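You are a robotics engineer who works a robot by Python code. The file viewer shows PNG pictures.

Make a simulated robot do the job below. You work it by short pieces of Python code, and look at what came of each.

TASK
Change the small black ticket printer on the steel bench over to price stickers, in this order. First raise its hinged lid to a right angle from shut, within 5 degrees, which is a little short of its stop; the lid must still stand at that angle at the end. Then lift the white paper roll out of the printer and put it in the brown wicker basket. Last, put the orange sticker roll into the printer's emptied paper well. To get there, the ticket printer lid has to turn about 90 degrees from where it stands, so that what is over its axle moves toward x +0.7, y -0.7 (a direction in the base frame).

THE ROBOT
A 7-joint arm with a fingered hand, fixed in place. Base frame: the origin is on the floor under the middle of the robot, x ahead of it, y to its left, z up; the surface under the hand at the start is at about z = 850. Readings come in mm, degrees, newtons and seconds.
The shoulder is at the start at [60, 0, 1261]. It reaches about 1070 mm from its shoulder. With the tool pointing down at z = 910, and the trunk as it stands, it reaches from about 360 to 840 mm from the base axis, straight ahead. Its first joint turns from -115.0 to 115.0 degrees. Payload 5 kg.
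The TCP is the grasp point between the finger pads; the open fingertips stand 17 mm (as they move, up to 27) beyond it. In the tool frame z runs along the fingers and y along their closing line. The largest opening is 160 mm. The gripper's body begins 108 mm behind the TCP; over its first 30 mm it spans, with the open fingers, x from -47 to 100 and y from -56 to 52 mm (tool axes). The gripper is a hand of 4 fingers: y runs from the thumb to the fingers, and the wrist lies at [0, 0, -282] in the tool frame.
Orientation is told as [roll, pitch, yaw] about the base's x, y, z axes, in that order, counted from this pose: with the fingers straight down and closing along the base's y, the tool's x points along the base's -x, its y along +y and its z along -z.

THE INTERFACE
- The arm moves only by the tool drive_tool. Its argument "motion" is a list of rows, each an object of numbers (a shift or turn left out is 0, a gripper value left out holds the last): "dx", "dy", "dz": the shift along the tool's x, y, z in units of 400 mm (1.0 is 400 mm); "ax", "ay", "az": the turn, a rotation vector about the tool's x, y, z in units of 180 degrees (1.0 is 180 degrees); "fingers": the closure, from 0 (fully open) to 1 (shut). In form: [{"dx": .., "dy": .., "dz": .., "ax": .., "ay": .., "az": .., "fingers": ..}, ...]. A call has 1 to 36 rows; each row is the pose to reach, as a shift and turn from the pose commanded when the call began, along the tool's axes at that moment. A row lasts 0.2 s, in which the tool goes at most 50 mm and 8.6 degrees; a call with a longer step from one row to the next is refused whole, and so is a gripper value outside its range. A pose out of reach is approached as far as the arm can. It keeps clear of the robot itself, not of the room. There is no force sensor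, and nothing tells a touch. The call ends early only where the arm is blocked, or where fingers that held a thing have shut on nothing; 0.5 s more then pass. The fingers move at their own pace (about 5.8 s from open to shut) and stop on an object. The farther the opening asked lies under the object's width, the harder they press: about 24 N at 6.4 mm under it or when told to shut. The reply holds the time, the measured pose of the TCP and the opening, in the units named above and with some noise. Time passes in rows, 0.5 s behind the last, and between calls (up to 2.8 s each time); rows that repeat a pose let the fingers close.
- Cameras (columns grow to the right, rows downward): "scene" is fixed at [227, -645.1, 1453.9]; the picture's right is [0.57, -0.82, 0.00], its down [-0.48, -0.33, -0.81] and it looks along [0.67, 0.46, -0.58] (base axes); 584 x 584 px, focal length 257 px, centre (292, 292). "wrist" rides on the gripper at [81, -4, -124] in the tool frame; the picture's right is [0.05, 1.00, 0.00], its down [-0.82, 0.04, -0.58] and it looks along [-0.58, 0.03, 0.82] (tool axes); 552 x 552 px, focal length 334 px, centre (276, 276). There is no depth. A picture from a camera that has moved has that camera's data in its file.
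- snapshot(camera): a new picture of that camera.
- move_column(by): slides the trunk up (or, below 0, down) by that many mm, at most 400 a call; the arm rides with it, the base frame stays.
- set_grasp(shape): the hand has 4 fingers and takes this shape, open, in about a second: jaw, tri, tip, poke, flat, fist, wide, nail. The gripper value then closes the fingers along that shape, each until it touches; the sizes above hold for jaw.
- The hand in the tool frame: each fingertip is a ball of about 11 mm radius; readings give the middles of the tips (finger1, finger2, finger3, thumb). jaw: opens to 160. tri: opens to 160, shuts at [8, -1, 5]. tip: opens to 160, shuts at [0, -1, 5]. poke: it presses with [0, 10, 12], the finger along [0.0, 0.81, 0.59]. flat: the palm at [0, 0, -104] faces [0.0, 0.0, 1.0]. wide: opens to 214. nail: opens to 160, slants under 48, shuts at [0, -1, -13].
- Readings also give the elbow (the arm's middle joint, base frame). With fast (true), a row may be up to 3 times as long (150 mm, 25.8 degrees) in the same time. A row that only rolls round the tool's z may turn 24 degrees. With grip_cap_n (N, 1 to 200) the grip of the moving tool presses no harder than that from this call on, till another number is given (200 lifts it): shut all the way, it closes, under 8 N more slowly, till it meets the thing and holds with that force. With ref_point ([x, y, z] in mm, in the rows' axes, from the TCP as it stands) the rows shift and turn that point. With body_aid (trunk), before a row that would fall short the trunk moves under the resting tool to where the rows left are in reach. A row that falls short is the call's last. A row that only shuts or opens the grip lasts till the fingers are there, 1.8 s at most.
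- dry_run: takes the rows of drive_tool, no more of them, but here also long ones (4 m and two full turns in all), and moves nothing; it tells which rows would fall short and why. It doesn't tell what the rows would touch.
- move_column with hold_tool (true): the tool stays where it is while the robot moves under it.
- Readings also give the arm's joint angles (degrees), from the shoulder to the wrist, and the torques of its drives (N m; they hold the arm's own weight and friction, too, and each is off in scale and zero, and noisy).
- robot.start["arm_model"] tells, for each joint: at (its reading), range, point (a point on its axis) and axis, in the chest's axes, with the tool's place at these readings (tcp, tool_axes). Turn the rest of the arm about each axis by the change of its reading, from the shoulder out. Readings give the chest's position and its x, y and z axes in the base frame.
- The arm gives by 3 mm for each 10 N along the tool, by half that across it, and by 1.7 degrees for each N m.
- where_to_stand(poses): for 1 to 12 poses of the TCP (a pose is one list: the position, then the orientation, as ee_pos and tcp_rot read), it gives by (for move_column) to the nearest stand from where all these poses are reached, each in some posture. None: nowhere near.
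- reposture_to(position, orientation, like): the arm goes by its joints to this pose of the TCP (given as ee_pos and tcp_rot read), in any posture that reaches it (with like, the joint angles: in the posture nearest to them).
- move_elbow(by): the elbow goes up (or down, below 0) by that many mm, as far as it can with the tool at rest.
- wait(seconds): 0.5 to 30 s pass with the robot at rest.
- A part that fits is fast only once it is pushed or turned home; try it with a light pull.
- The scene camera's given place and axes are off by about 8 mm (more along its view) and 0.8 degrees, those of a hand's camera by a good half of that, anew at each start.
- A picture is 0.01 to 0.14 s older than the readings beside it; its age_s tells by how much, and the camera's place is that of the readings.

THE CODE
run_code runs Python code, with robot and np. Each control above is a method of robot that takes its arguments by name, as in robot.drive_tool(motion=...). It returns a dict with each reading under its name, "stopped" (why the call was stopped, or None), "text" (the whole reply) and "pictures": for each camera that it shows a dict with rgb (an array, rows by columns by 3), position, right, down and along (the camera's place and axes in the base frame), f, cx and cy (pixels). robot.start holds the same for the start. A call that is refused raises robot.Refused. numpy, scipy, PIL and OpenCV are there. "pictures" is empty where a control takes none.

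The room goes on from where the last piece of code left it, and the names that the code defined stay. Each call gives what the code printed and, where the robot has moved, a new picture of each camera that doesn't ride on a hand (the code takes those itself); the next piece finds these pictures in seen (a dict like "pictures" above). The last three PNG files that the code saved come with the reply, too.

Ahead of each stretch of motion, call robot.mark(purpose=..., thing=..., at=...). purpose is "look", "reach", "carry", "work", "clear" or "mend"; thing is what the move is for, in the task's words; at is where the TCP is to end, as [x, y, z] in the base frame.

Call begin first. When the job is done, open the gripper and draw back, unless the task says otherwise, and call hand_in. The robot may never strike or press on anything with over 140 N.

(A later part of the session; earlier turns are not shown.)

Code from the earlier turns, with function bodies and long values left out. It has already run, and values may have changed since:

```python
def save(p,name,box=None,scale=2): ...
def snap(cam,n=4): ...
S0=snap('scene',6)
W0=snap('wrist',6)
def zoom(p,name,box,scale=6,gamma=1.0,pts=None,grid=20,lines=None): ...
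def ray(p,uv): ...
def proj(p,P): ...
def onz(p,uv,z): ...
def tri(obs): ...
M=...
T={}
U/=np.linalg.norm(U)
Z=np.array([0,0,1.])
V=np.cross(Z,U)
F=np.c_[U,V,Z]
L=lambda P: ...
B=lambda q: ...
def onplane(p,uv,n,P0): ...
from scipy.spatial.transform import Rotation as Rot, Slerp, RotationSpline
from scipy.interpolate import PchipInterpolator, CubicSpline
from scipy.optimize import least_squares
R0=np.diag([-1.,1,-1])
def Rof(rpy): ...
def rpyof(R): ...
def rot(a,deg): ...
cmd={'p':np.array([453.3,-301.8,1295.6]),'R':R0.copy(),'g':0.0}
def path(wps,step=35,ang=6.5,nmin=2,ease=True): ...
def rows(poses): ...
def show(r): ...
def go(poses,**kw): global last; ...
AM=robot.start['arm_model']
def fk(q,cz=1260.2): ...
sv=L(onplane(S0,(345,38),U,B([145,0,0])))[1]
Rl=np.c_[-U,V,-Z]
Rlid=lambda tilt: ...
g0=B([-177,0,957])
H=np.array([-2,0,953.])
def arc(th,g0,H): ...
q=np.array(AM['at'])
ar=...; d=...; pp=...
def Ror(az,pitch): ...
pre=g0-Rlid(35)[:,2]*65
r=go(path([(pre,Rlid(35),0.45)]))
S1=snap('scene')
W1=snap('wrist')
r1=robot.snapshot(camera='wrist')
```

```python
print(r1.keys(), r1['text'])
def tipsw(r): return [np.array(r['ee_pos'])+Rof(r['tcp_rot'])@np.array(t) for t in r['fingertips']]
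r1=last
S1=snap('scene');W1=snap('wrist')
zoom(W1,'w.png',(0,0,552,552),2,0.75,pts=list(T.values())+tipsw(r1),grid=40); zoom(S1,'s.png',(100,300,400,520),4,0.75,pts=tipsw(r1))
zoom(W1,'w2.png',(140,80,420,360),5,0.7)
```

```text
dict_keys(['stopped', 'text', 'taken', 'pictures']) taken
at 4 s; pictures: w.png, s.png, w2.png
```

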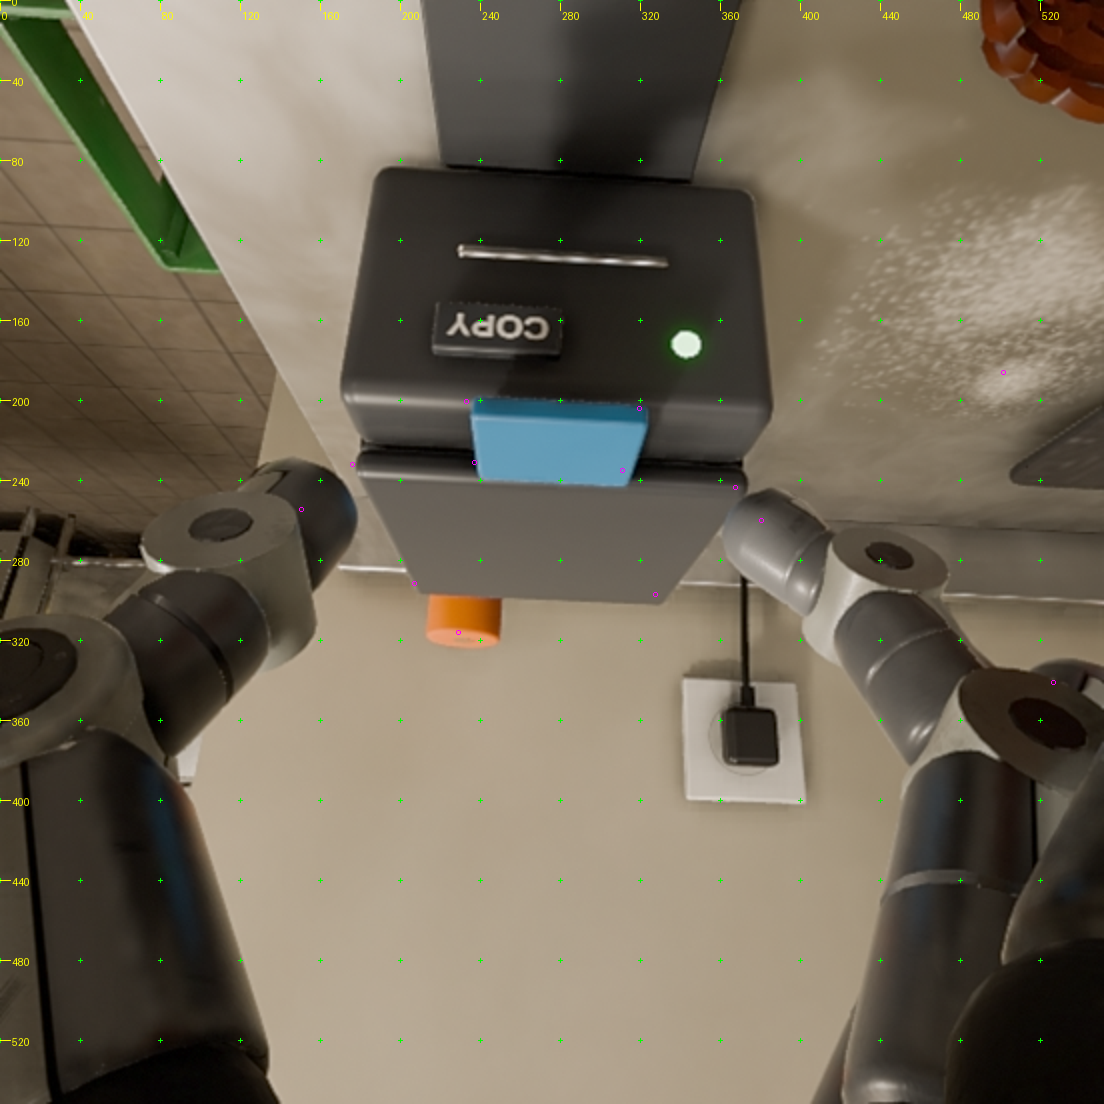

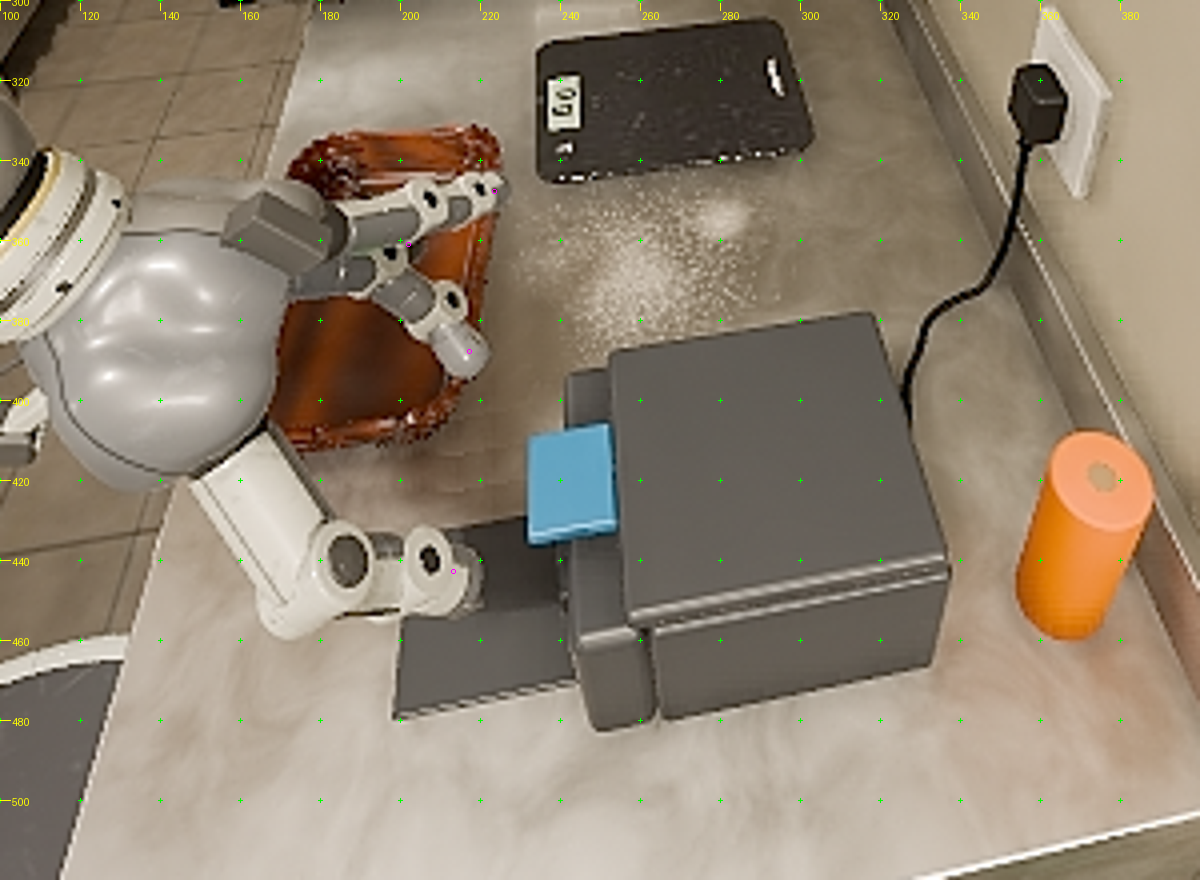

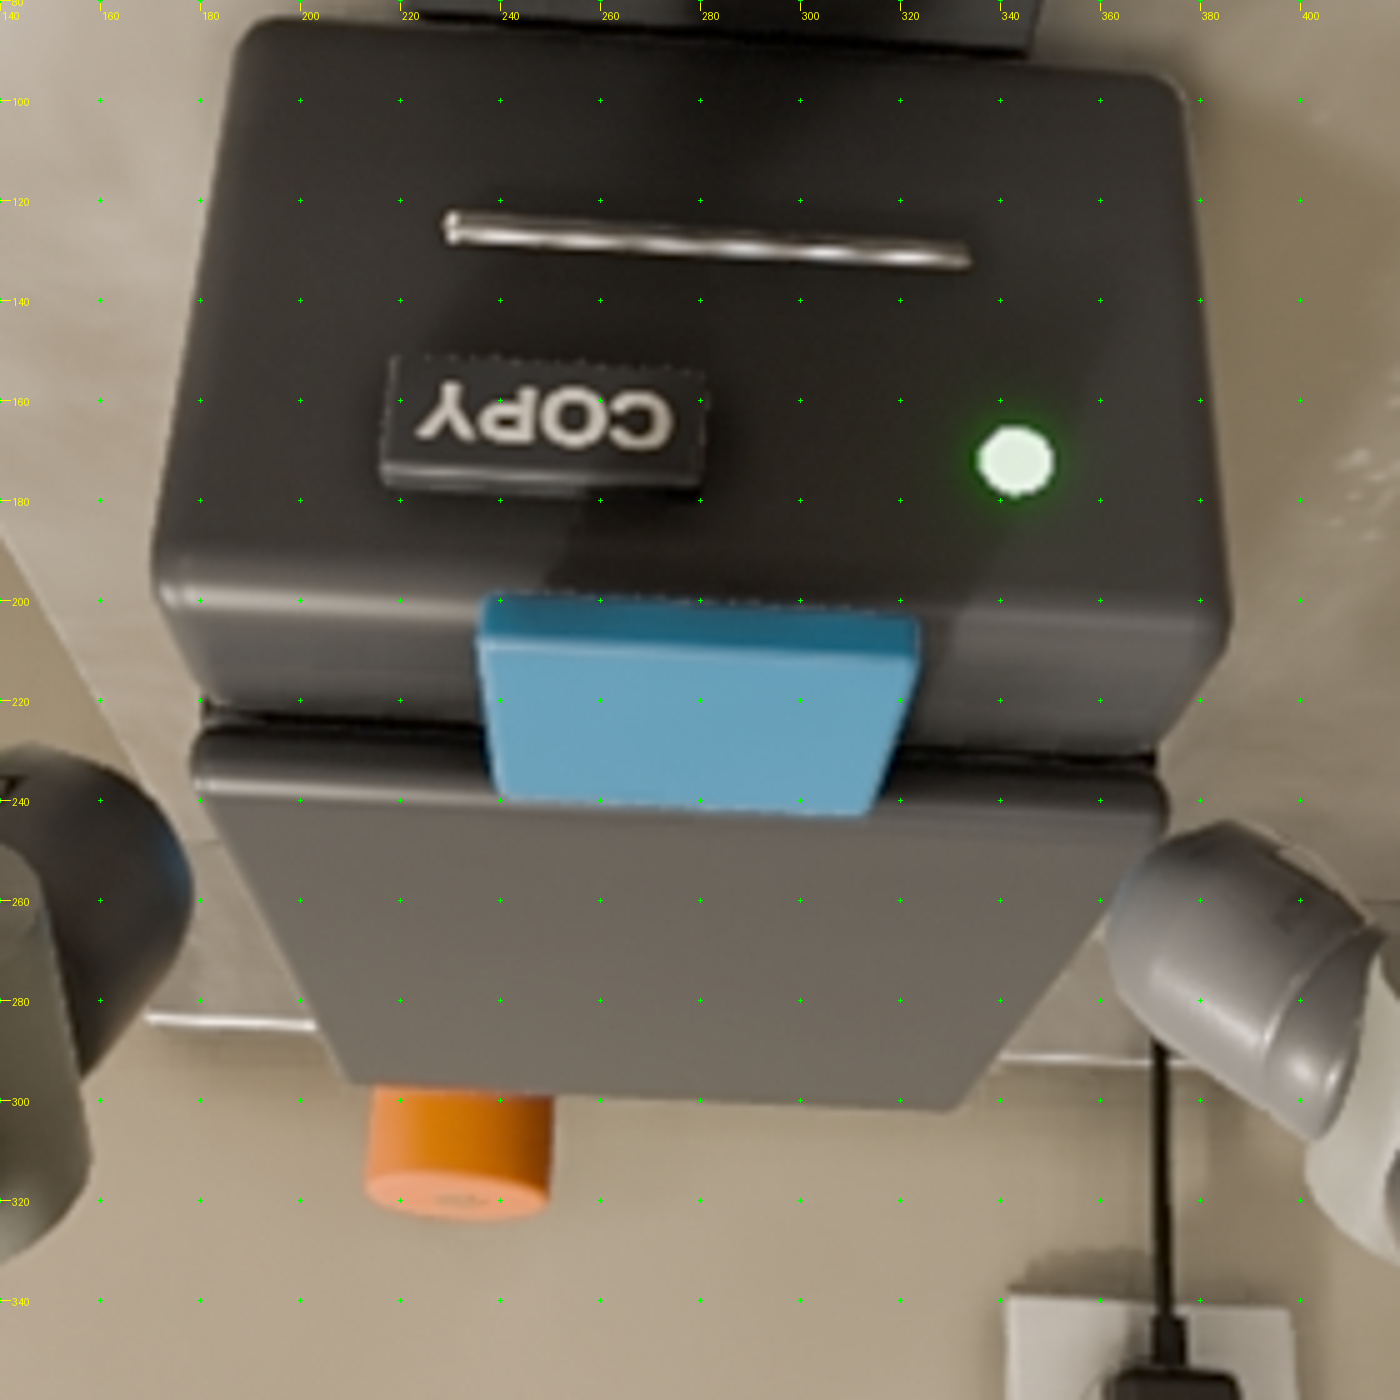

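```python
VIEWS={'S':(S0,'s'),'W0':(W0,'w'),'W1':(W1,'w')}
OBS={k:{'S':a,'W0':b} for k,(a,b) in M.items()}
OBS['sock2']={'S':(377.5,323),'W0':(91,304),'W1':(343,399.5)}
OBS['sock3']={'S':(369.5,349.5),'W0':(111,267.5),'W1':(341.3,338.7)}
OBS['sock1']={'S':(361.5,301.5),'W0':(136,334),'W1':(402.5,402)}
OBS['sock4']={'W0':(153.5,299),'W1':(398,342)}
OBS['led']={'W0':(214.8,74.3),'W1':(343.2,172)}
for k,uv in {'lidFfar':(373,245),'lidRfar':(331,302.3),'lidRnear':(210,296.5),'lidFnear':(179,238),'tabFfar':(323.5,211.5),'tabRfar':(313.3,243),'tabRnear':(239.5,239.3),'tabFnear':(235.2,208),'orange':(231.7,319.7),'flour':(506,190)}.items(): OBS[k]['W1']=uv
SIG={'flour':3,'sock2':3,'sock3':1.5,'sock1':1.5,'sock4':1.5,'lidFfar':1.5,'lidFnear':1.5,'lidRfar':1.2,'lidRnear':1.2}
KNOWN=[('S',tipsw(r1)[1],(216.5,388.5),1.5),('S',tipsw(robot.start)[0],(143,225.5),2),('S',tipsw(robot.start)[1],(160,220.5),2),('S',tipsw(robot.start)[2],(175.5,216),2),('S',tipsw(robot.start)[3],(238.5,248),2.5)]
def corr(p,x):
    C=np.c_[p['right'],p['down'],p['along']]; q=dict(p); q['position']=p['position']+C@x[:3]
    C=C@Rot.from_rotvec(np.radians(x[3:6])).as_matrix(); q['right'],q['down'],q['along']=C.T; return q
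def BA(extra=None):
    global XS,XW,TT
    ks=list(OBS); x0=np.r_[np.zeros(12),np.concatenate([tri([(VIEWS[v][0],uv) for v,uv in OBS[k].items()])[0] for k in ks])]
    def f(x):
        cams={v:corr(p,x[:6] if t=='s' else x[6:12]) for v,(p,t) in VIEWS.items()}
        r=[x[:6]/[4,4,7,.5,.5,.5],x[6:12]/[2.5,2.5,4,.3,.3,.3]]
        PP={k:x[12+3*i:15+3*i] for i,k in enumerate(ks)}
        for k in ks:
            for v,uv in OBS[k].items(): r.append((proj(cams[v],PP[k])-uv)/SIG.get(k,0.7))
        for v,P,uv,s in KNOWN: r.append((proj(cams[v],P)-uv)/s)
        zs=np.array([PP[k][2] for k in('lidFfar','lidRfar','lidRnear','lidFnear')]); r.append((zs-zs.mean())/0.7)
        r.append([(PP['flour'][2]-850)/3])
        return np.concatenate(r)
    s=least_squares(f,x0,loss='soft_l1'); XS,XW=s.x[:6],s.x[6:12]; print(XS,XW,s.cost)
    TT={k:s.x[12+3*i:15+3*i] for i,k in enumerate(ks)}
    for k in ks: print(k,L(TT[k]),[np.round(proj(corr(VIEWS[v][0],XS if VIEWS[v][1]=='s' else XW),TT[k])-uv,1).tolist() for v,uv in OBS[k].items()])
BA()
w1=corr(W1,XW)
uf=L(TT['tabFnear'])[0]
print('tab bottom',L(onplane(w1,(237,198.7),U,B([uf,0,0]))),L(onplane(w1,(323,203),U,B([uf,0,0]))))
ul=L(TT['led'])[0]
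print('housing top',L(onplane(w1,(220,203),U,B([ul+1,0,0]))),'bottom',L(onplane(w1,(210,84),U,B([ul+1,0,0]))),'copy',L(onplane(w1,(250,176),U,B([ul-4,0,0]))))
print([proj(w1,t) for t in tipsw(r1)])
zoom(w1,'w.png',(90,200,450,340),4,0.6,pts=list(TT.values())+tipsw(r1))
```

```text
[-2.41  2.33 10.93  0.05  0.13 -0.09] [-0.32 -0.29  4.33  0.06 -0.1  -0.32] 7.703981017197065
lidFfar [-145.01   67.11  964.3 ] [[-0.5, 0.3], [1.4, 0.2], [-0.5, 0.8]]
lidRfar [ -1.86  67.1  964.4 ] [[-0.6, -0.2], [0.1, 0.4], [-0.5, 0.1]]
lidRnear [ -2.88 -63.38 964.42] [[-0.5, 0.1], [0.2, 0.8], [-0.7, 0.1]]
lidFnear [-143.76  -63.75  964.71] [[0.3, 0.7], [0.1, 0.5], [-0.0, -0.7]]
tabFfar [-185.22   26.24  964.23] [[0.4, -0.3], [0.3, -0.1], [-0.2, -0.0]]
tabRfar [-146.88   26.46  965.33] [[-0.0, -0.2], [-0.3, -0.1], [0.1, -0.1]]
tabRnear [-146.65  -22.93  965.28] [[-0.2, -0.1], [-0.3, -0.0], [0.1, -0.1]]
tabFnear [-185.46  -22.98  965.2 ] [[0.1, 0.4], [-0.3, -0.3], [0.4, 0.0]]
orange [ 79.78 -46.13 970.48] [[0.0, 0.2], [0.4, 0.3], [-0.5, 0.2]]
tray [-264.82   45.88  856.08] [[0.1, -0.0], [0.0, -0.1]]
disp [-171.91  370.6   868.47] [[0.1, -0.1], [0.0, -0.1]]
logo [  3.26 368.42 871.99] [[0.1, -0.1], [0.0, -0.1]]
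flour [-61.19 242.98 850.17] [[-0.4, 0.1], [0.3, 0.6], [-0.3, -0.3]]
sock2 [ 139.21  113.98 1060.97] [[-1.1, -0.2], [-3.4, -0.3], [2.4, -0.9]]
sock3 [136.06 110.28 978.86] [[-0.3, 0.1], [-0.1, 0.2], [-0.0, -0.1]]
sock1 [ 136.77  192.32 1062.64] [[-0.1, -0.5], [0.3, 0.0], [-0.5, -0.1]]
sock4 [136.7  193.61 980.36] [[0.5, 0.2], [-0.5, 0.1]]
led [-172.6    41.84  926.75] [[0.0, 0.0], [-0.0, 0.0]]
tab bottom [-185.46  -22.68  959.13] [-185.46   26.07  958.86]
housing top [-171.6   -34.24  953.88] bottom [-171.6   -50.02  857.81] copy [-176.6   -16.95  936.83]
[array([624.21, 233.08]), array([385.19, 261.65]), array([534.97, 345.7 ]), array([148.68, 254.26])]
at 4 s; pictures: w.png
```

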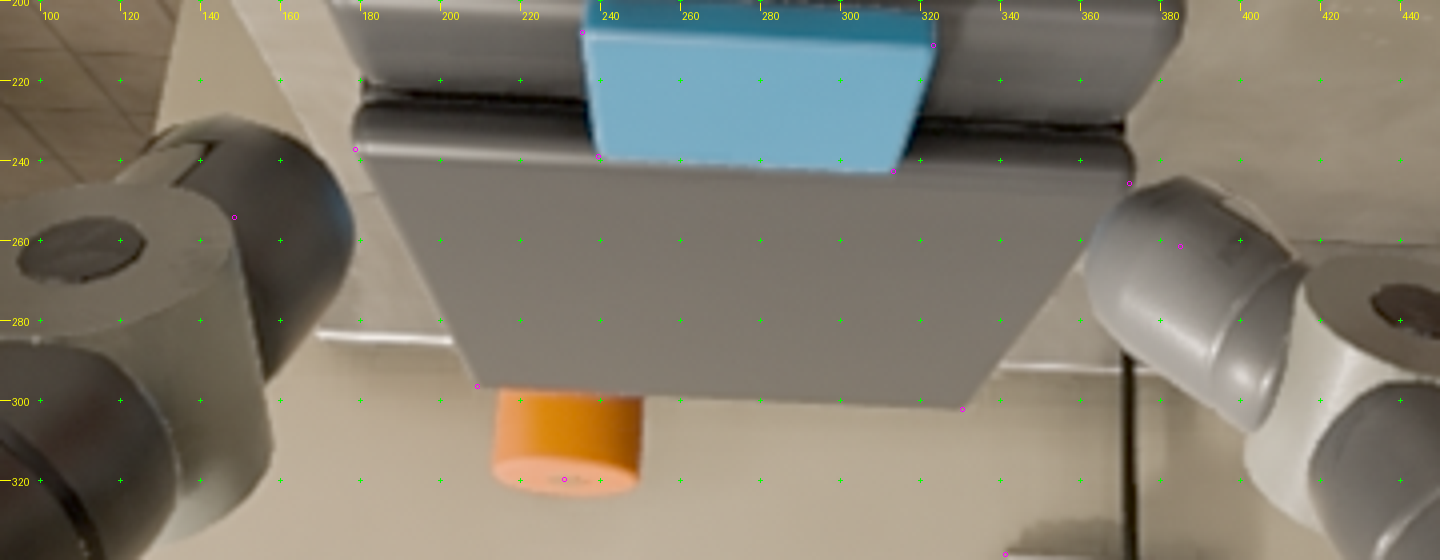

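```python
tipoff=np.array([0,-2.5,5.])
G0=B([-178.5,1.7,962])
tcpof=lambda P,R:P-R@tipoff
robot.mark(purpose='reach',thing='ticket printer lid',at=[float(x) for x in tcpof(G0,Rlid(35))])
r=go(path([(tcpof(G0,Rlid(35)),Rlid(35),0.58)],step=20))
r2=last;S2=snap('scene');W2=snap('wrist')
zoom(corr(W2,XW),'w.png',(130,130,430,380),4,0.6,pts=list(TT.values())+tipsw(r2)); zoom(corr(S2,XS),'s.png',(180,360,340,500),7,0.75,pts=tipsw(r2))
```

```text
stopped None t 5.1 L [-180.3     3.76  966.1 ] rot [0.2, -34.8, -44.7] open 60.3 
 err [ 1.07 -0.44  0.  ] [0.16 0.2  0.2 ] 
 tips [[30.1, 123.2, -12.9], [0.1, 38.8, 6.0], [-30.3, 116.9, -7.9], [0.6, -43.6, 3.5]] 
 q [81.9, 34.7, 28.7, 136.4, 21.7, -25.8, -117.2] tau [-0.99, -27.84, 2.44, -5.93, -0.12, -1.04, -0.1] chest [-0.6, -0.7, 1260.2]
at 5 s; pictures: scene, w.png, s.png
```

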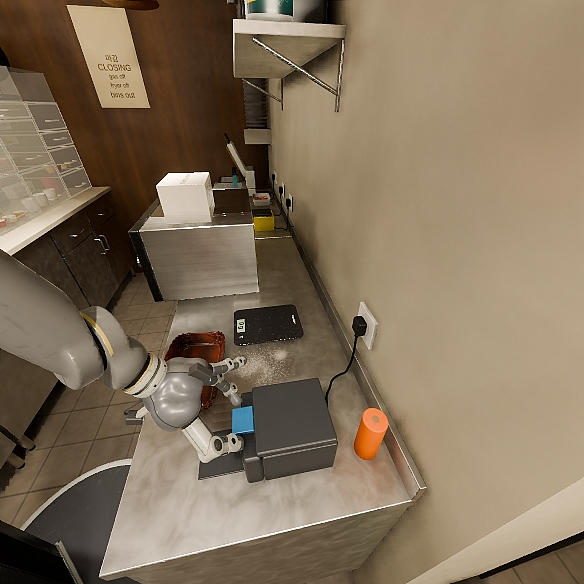

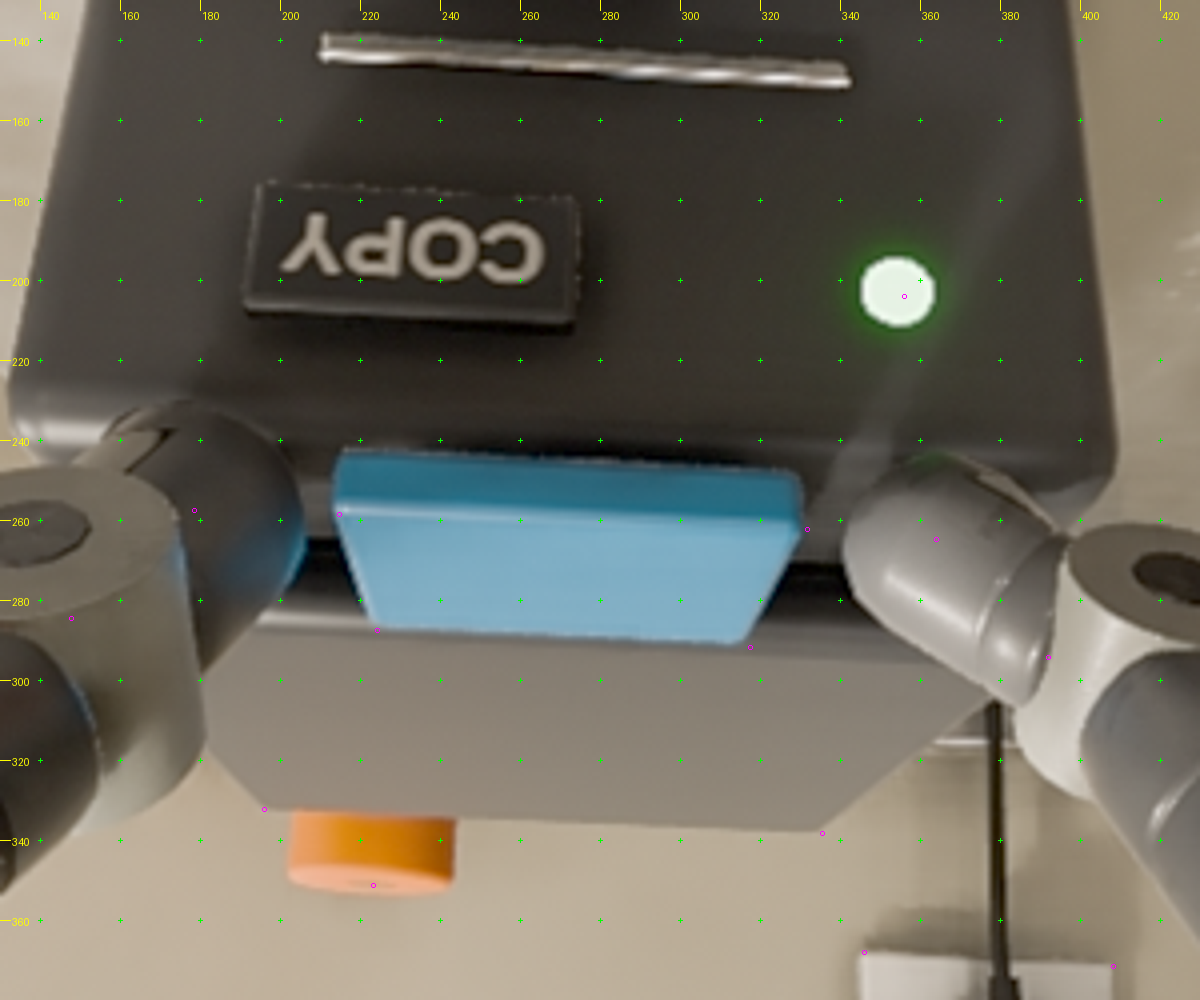

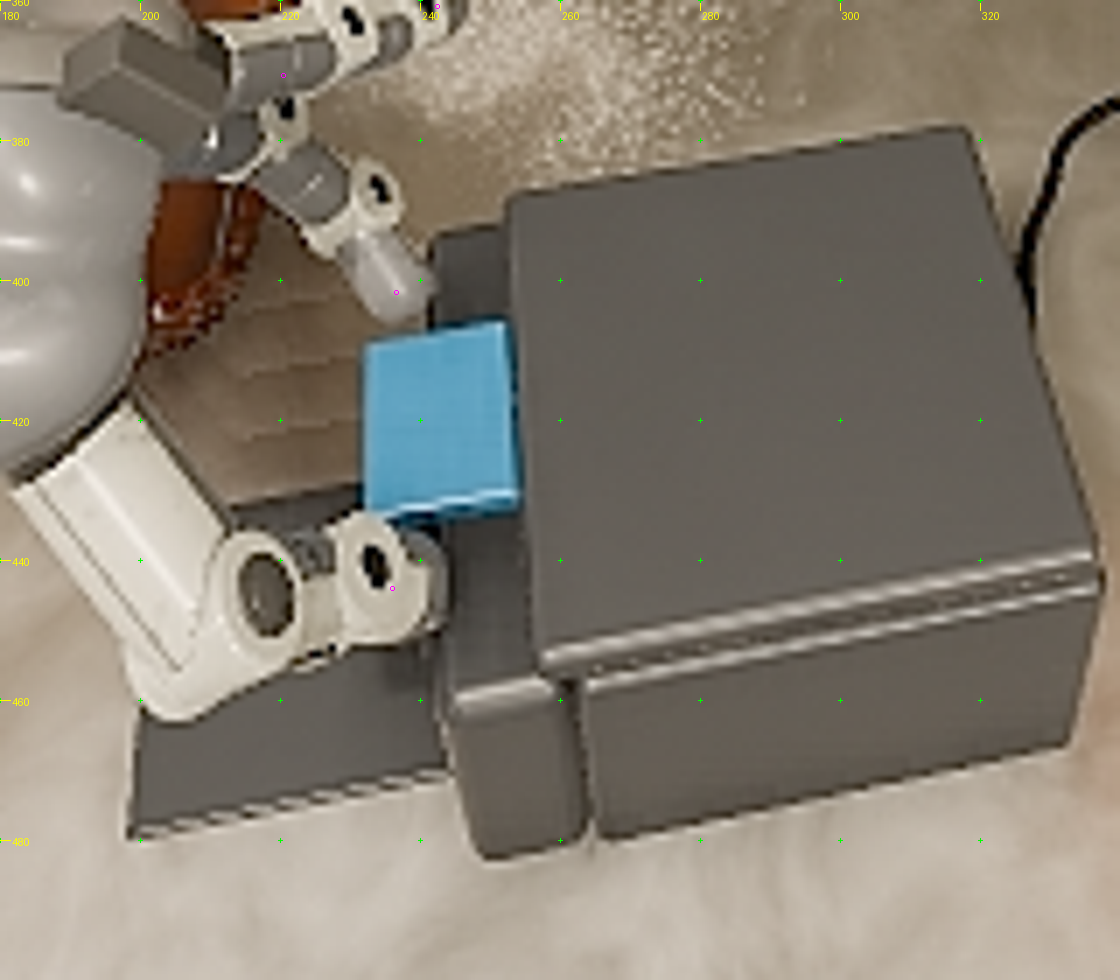

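```python
H=np.array([-3,0,955.])
tl=lambda th:35-th*30/90
robot.mark(purpose='work',thing='ticket printer lid',at=[float(x) for x in tcpof(arc(90,G0,H),Rlid(5))])
r=go([(cmd['p'],cmd['R'],0.8)],grip_cap_n=12)
if 42<r['opening']<54:
    r=go([(tcpof(arc(t,G0,H),Rlid(tl(t))),Rlid(tl(t)),None) for t in (1.5,4,8,13,18,23,28,33,37.5,40)])
r3=last;S3=snap('scene');W3=snap('wrist')
zoom(corr(W3,XW),'w.png',(0,0,552,552),2,0.6,pts=tipsw(r3),grid=40); zoom(corr(S3,XS),'s.png',(200,320,400,500),6,0.7,pts=tipsw(r3))
```

```text
stopped None t 6.5 L [-180.44    3.2   966.3 ] rot [0.1, -34.8, -44.7] open 44.7 
 err [ 0.93 -1.    0.2 ] [0.08 0.2  0.15] 
 tips [[30.3, 110.8, -3.9], [-0.5, 31.1, 5.8], [-30.2, 107.0, -1.8], [-0.3, -36.5, 2.9]] 
 q [81.8, 34.7, 28.6, 136.4, 21.8, -25.9, -117.2] tau [-1.41, -25.93, 3.81, -5.71, -0.5, -0.46, -0.09] chest [-0.7, -0.8, 1260.2]
stopped None t 8.8 L [-134.76    4.45 1078.2 ] rot [-0.1, -21.5, -44.5] open 44.9 
 err [0.03 0.25 0.38] [-0.09  0.17  0.25] 
 tips [[30.2, 99.7, 3.7], [-0.5, 31.1, 5.8], [-29.7, 101.6, 2.6], [-0.2, -36.1, 4.0]] 
 q [42.0, 20.4, -12.0, 118.9, 13.9, 23.9, -121.3] tau [-1.08, -29.58, -1.11, -9.73, 0.36, -0.48, -0.14] chest [-0.3, -0.8, 1260.0]
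at 9 s; pictures: scene, w.png, s.png
```

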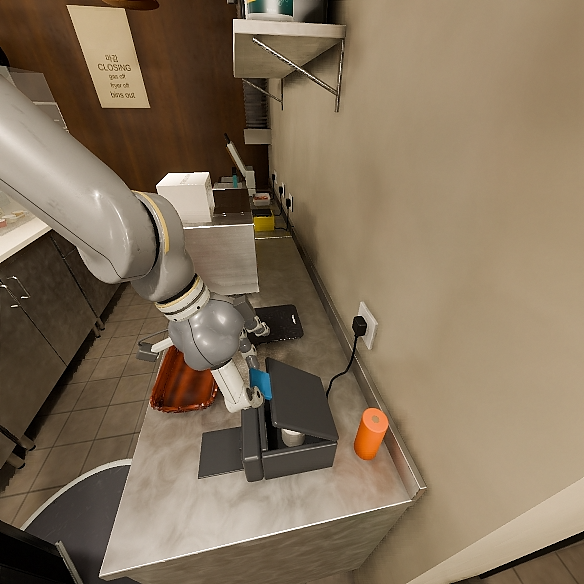

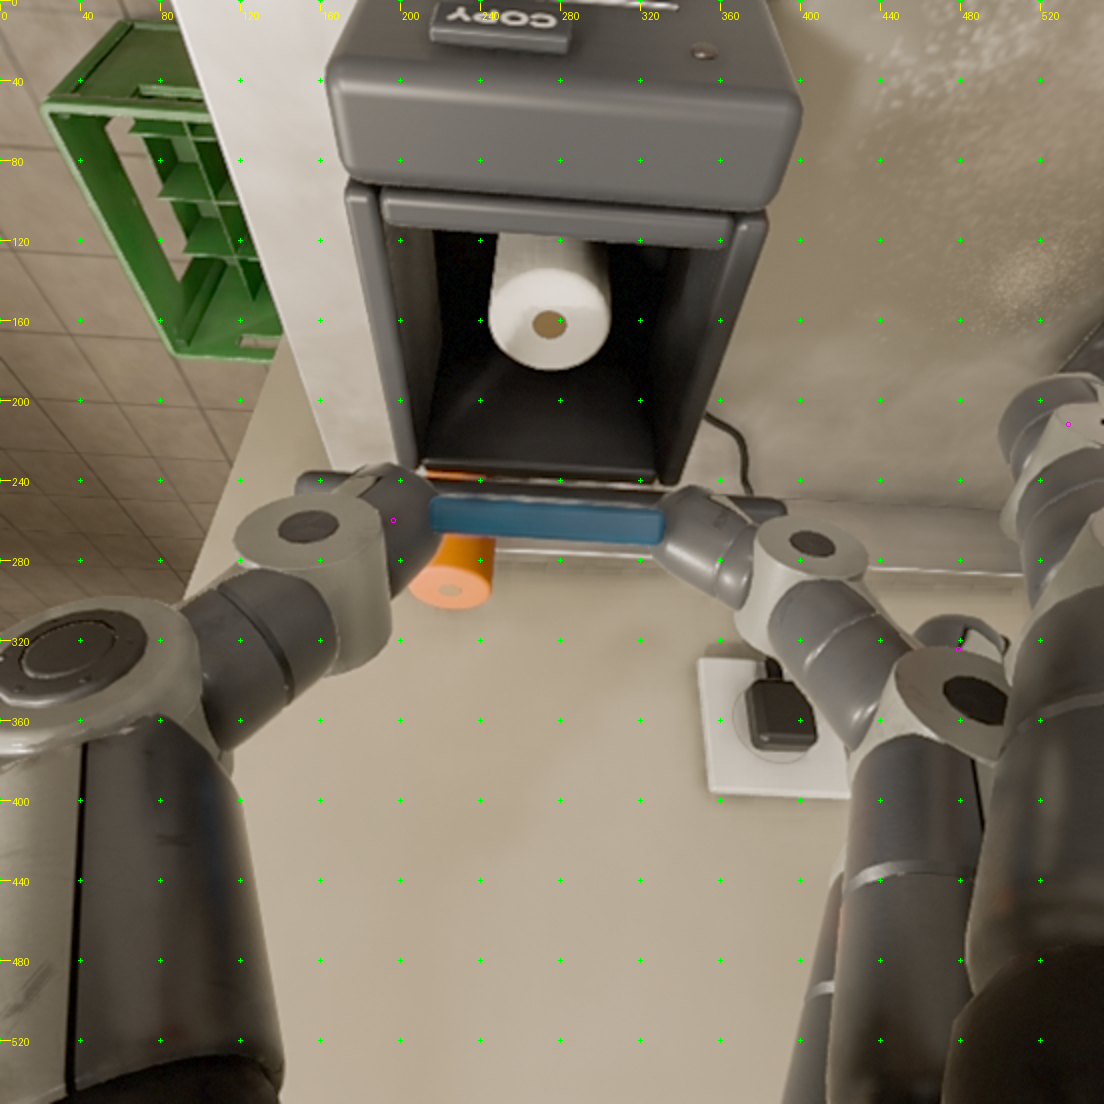

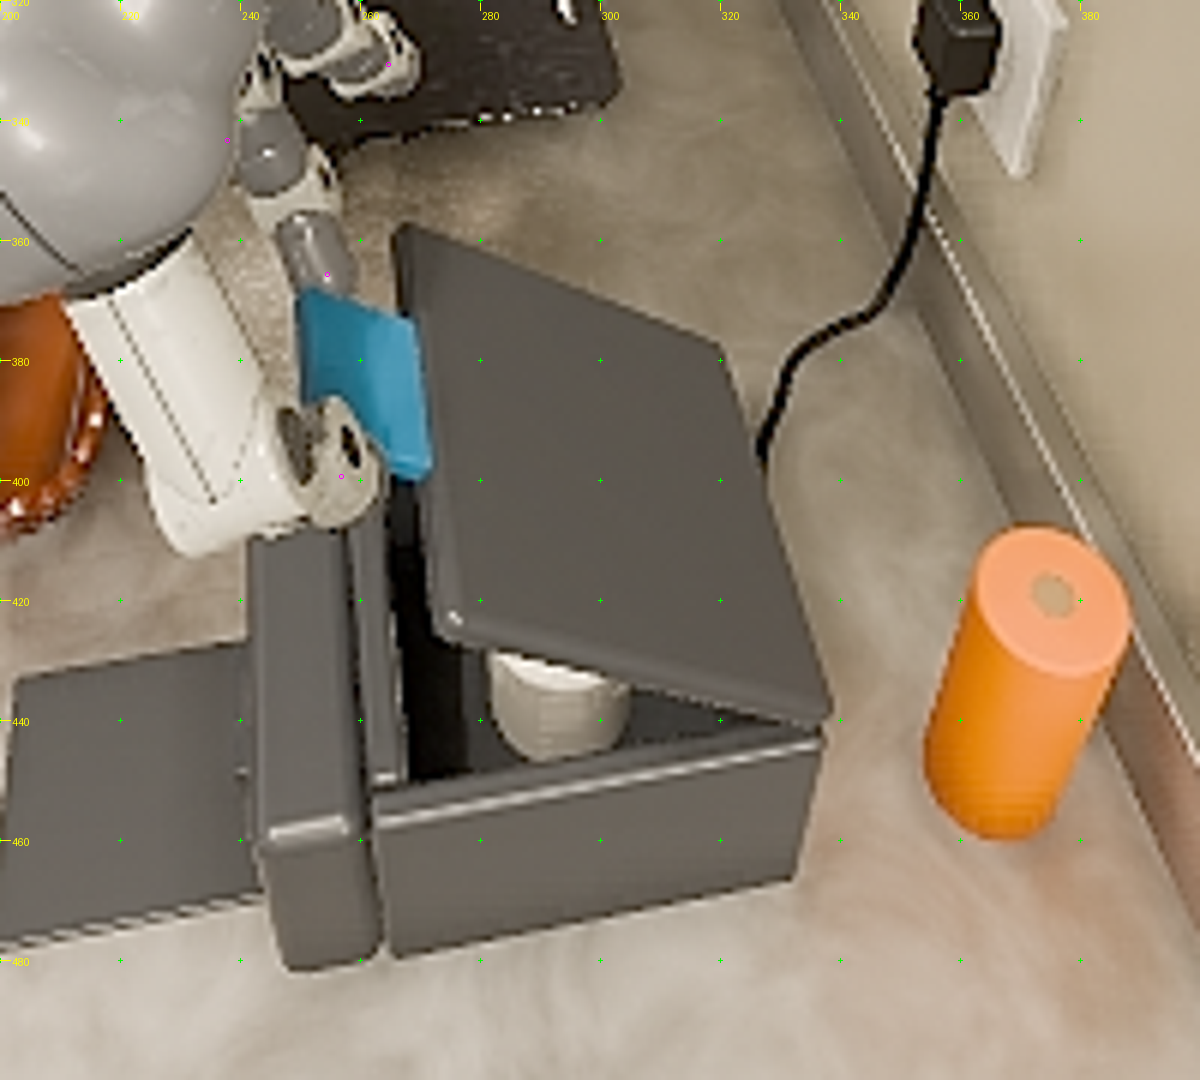

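```python
s3=corr(S3,XS);s0=corr(S0,XS)
def onv(p,uv,v): return L(onplane(p,uv,V,B([0,v,0])))
pairs=[((252.3,387.5),(267,357),67),((318,377.7),(320.3,377.3),67),((336.3,438.5),(339,438.5),-63.5),((232,409.5),(250.7,367.7),26.3),((252,405.7),(269,373.3),26.3),((253.8,430.5),(272,397.7),-23)]
A=np.array([onv(s0,a,v)[[0,2]] for a,b,v in pairs]);Bq=np.array([onv(s3,b,v)[[0,2]] for a,b,v in pairs])
def R2(t): t=np.radians(t); return np.array([[np.cos(t),np.sin(t)],[-np.sin(t),np.cos(t)]])
s=least_squares(lambda x:((A-x[:2])@R2(x[2]).T+x[:2]-Bq).ravel(),[0,955,40]);print(s.x,s.fun)
w3=corr(W3,XW)
print('white',L(onplane(w3,(274.7,162),V,B([0,1.7,0]))),[L(onz(w3,(274.7,162),z)) for z in (920,930,940)])
```

```text
[  0.61 957.79  39.56] [ 1.95  1.16 -1.42 -0.78 -0.25  2.07 -0.81  0.35 -0.22 -0.76  0.75 -2.04]
white [-34.52   1.7  879.32] [array([-66.34,   1.35, 920.  ]), array([-74.16,   1.27, 930.  ]), array([-81.97,   1.18, 940.  ])]
at 9 s; pictures: none, as the robot has not moved
```

```python
G40=arc(40,G0,H); H2=np.array([-1,0,955.5])
r=go([(tcpof(arc(t,G40,H2),Rlid(tl(40+t))),Rlid(tl(40+t)),None) for t in (2,6,12,18,24,30,36,42,46.5,49,50.3)])
r4=last;S4=snap('scene');W4=snap('wrist')
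s4=corr(S4,XS);w4=corr(W4,XW)
def lidlines(th,Hh=H2):
    P={k:arc(th,TT[k],Hh) for k in TT if k[:3] in('lid','tab')}
    return [(P[a+i],P[a+j]) for a in('lid','tab') for i,j in(('Ffar','Rfar'),('Rfar','Rnear'),('Rnear','Fnear'),('Fnear','Ffar'))]
zoom(w4,'w.png',(0,0,552,552),2,0.6,pts=tipsw(r4),grid=40,lines=lidlines(90)); zoom(s4,'s.png',(220,300,420,500),6,0.7,pts=tipsw(r4),lines=lidlines(90))
```

```text
stopped None t 11.4 L [   3.69    3.23 1139.3 ] rot [0.0, -4.9, -44.6] open 45.3 
 err [-1.14 -0.97  2.14] [ 0.   -0.    0.19] 
 tips [[30.2, 99.7, 3.7], [-0.5, 31.1, 5.8], [-29.7, 101.6, 2.6], [-0.9, -36.7, 3.7]] 
 q [40.9, 43.9, -16.2, 66.9, -9.0, 77.9, -124.5] tau [-3.21, -43.56, -1.59, -10.56, 1.23, 0.31, -0.15] chest [-0.7, -0.9, 1259.9]
at 11 s; pictures: scene, w.png, s.png
```

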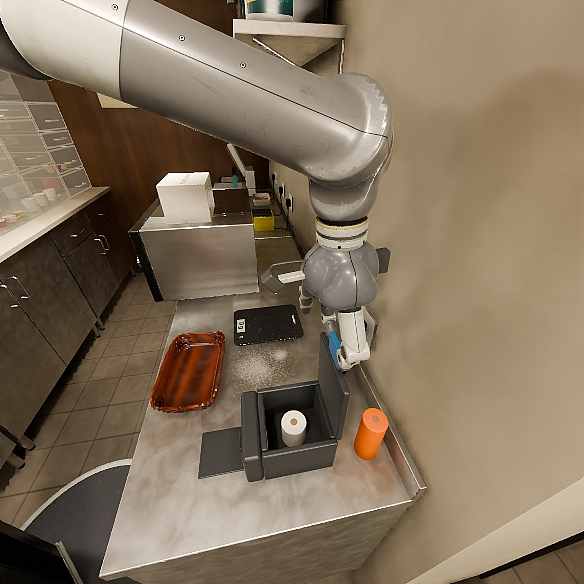

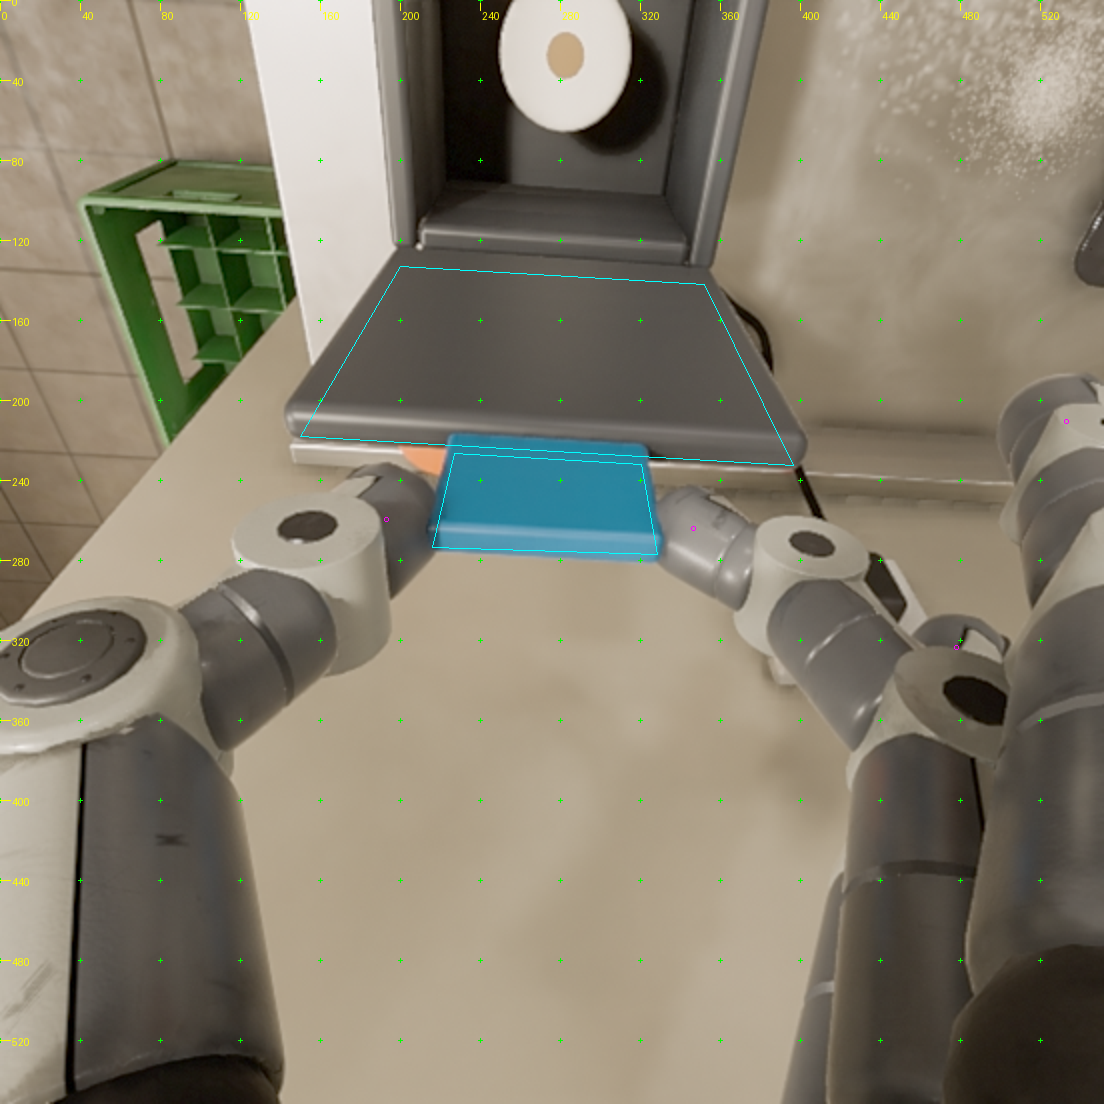

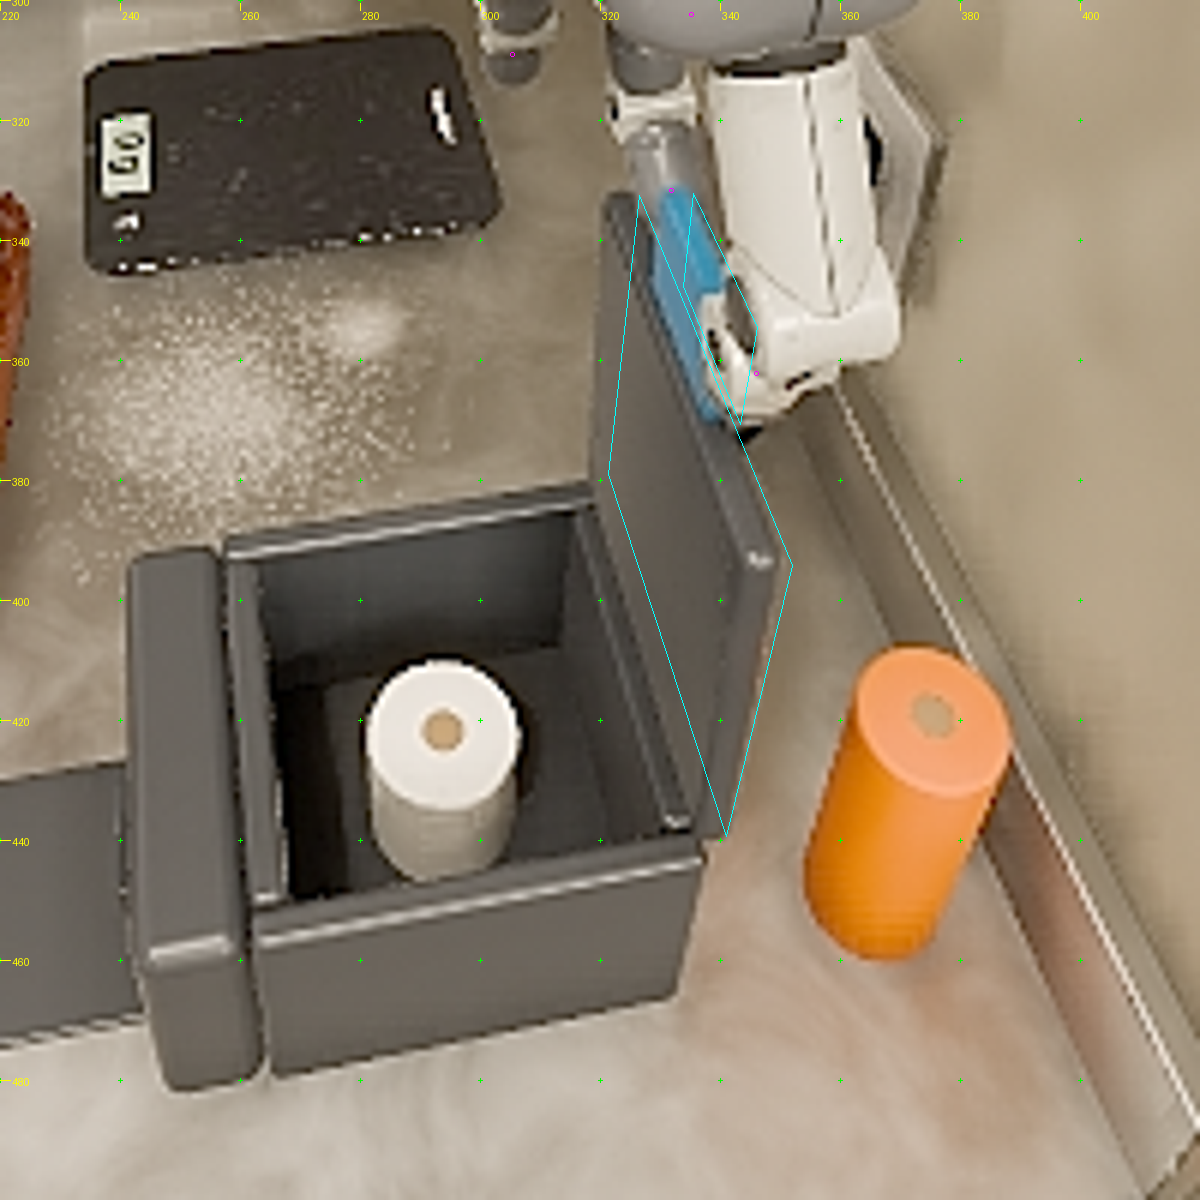

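```python
VIEWS.update({'W2':(W2,'w'),'W3':(W3,'w'),'W4':(W4,'w')})
for k,uv in {'tabFfar':(330.3,262),'tabRfar':(316.3,290.5),'tabRnear':(222.7,286.7),'tabFnear':(213,257.7),'led':(354.3,202.6),'orange':(222.2,350.5),'lidRfar':(335,337.8),'lidRnear':(195,332),'sock3':(344.7,367.8),'sock4':(407.5,371)}.items(): OBS[k]['W2']=uv
for k,uv in {'orange':(225,295),'led':(352,25.5),'sock3':(349,329.3),'sock2':(355,395.5),'flour':(516,137)}.items(): OBS[k]['W3']=uv
OBS['flour']['W4']=(524,45)
OBS['white']={'S':(293.8,421.8),'W3':(274.7,162),'W4':(282.7,27.7)}
BA()
s4=corr(S4,XS);w4=corr(W4,XW);w3=corr(W3,XW)
zw=TT['white'][2]
print('white dia',np.linalg.norm(onz(w4,(249.5,26),zw)-onz(w4,(316,28),zw)),np.linalg.norm(onz(w3,(244.5,158),zw)-onz(w3,(305.3,161),zw)))
zo=TT['orange'][2]; w0=corr(W0,XW)
for uv in [(362.3,417),(388.3,423),(372,407.3),(378,432.5)]: print('or',np.linalg.norm(onz(s4,uv,zo)-TT['orange']))
for uv in [(14,160),(52.3,173),(25,149),(41,185)]: print('orW',np.linalg.norm(onz(w0,uv,zo)-TT['orange']))
for n,o in {'innerFfar':[(s4,(262.5,393.5)),(w3,(364,124.5))],'innerFnear':[(s4,(267.5,450)),(w3,(192,113))],'innerRfar':[(s4,(315.5,385)),(w4,(343,123))],'innerRnear':[(s4,(330.5,438.5)),(w4,(211,114))],'floorRfar':[(s4,(313,407.3)),(w4,(332.5,96.5))]}.items():
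    P,e=tri(o);print(n,L(P),e)
for uv in [(150,406),(178,335),(223,332),(212,407)]: print('basket',L(onz(s4,uv,897)))
print('basketfloor',L(tri([(s4,(218.5,344.5)),(w0,(367,175))])[0]),L(tri([(s4,(190,346)),(w0,(420,140))])[0]))
zoom(S2,'s.png',(100,340,280,480),6,0.7); zoom(S4,'s2.png',(250,180,410,400),5,0.7)
```

```text
[-1.84  1.74  8.77 -0.    0.28 -0.16] [ 0.17  0.32  4.72  0.09 -0.32 -0.5 ] 15.580438942360495
lidFfar [-143.53   66.82  964.01] [[-0.6, 0.0], [1.9, 0.3], [-0.8, 0.7]]
lidRfar [  0.39  66.44 964.  ] [[-0.7, -0.3], [0.2, 0.3], [-0.7, 0.0], [0.1, 0.4]]
lidRnear [ -0.47 -64.88 964.23] [[-0.4, 0.1], [-0.1, 0.4], [-1.1, -0.1], [0.5, -0.1]]
lidFnear [-141.8   -64.73  964.47] [[0.5, 0.5], [0.1, 0.6], [-0.2, -0.9]]
tabFfar [-183.67   25.77  963.95] [[0.4, -0.6], [0.7, 0.0], [-0.8, -0.0], [0.2, -0.0]]
tabRfar [-145.     25.9   964.67] [[0.0, -0.4], [-0.1, 0.0], [-0.4, -0.5], [0.2, 0.3]]
tabRnear [-144.79  -23.87  964.96] [[-0.1, -0.3], [-0.3, -0.1], [-0.5, -0.3], [0.4, 0.1]]
tabFnear [-183.75  -23.82  964.84] [[0.2, 0.2], [-0.2, -0.3], [-0.3, -0.2], [0.5, 0.1]]
orange [ 82.61 -47.84 970.18] [[0.2, 0.3], [0.1, -0.2], [-0.9, -0.1], [0.6, 0.3], [0.4, 0.0]]
tray [-262.88   44.69  855.51] [[0.2, -0.1], [0.1, -0.1]]
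disp [-169.96  369.44  868.03] [[-0.0, 0.0], [-0.0, 0.0]]
logo [  5.75 368.05 870.91] [[0.0, -0.0], [0.0, -0.0]]
flour [-60.28 241.12 850.18] [[-0.9, 0.3], [0.5, -0.1], [-0.8, 0.1], [-0.9, -1.1], [1.7, 1.0]]
sock2 [ 142.99  111.41 1060.96] [[-0.3, 0.4], [-5.4, -0.9], [0.6, -0.9], [2.8, 0.1]]
sock3 [139.61 108.89 978.48] [[0.0, 0.4], [-0.9, 0.0], [-0.7, 0.0], [0.5, 0.2], [0.9, -0.5]]
sock1 [ 139.81  192.5  1062.12] [[-0.2, -0.5], [0.2, 0.1], [-0.4, -0.1]]
sock4 [140.52 193.39 979.05] [[0.3, 0.1], [-0.7, -0.2], [0.3, 0.2]]
led [-170.5    41.47  925.49] [[0.4, 0.4], [-0.4, -0.4], [0.6, 0.4], [-0.7, -0.1]]
white [-64.93   0.66 919.36] [[-0.1, 0.5], [0.2, 0.1], [-0.0, -0.0]]
white dia 53.16927086272363 52.293834367942914
or 24.327167557355104
or 23.138490552279105
or 24.408025158088073
or 23.866529694827403
orW 23.026238545464572
orW 24.456676602684187
orW 23.99287824804602
orW 23.84466565294001
innerFfar [-122.13   59.64  947.51] [array([ 0. , -0.1]), array([-0.1, -0. ])]
innerFnear [-123.76  -55.88  950.23] [array([-0.1,  0.2]), array([0.4, 0.6])]
innerRfar [ -5.79  55.69 953.22] [array([ 0.1, -0. ]), array([-0. , -0.2])]
innerRnear [ -5.37 -55.89 948.06] [array([ 0.4, -0.2]), array([-0.1, -1.1])]
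floorRfar [ -6.46  57.12 862.08] [array([-0.1,  0. ]), array([-0. ,  0.2])]
basket [-375.6   106.91  897.  ]
basket [-351.82  330.04  897.  ]
basket [-220.85  319.26  897.  ]
basket [-237.55   79.34  897.  ]
basketfloor [-239.56  303.8   862.1 ] [-328.64  315.18  858.44]
at 11 s; pictures: s.png, s2.png
```

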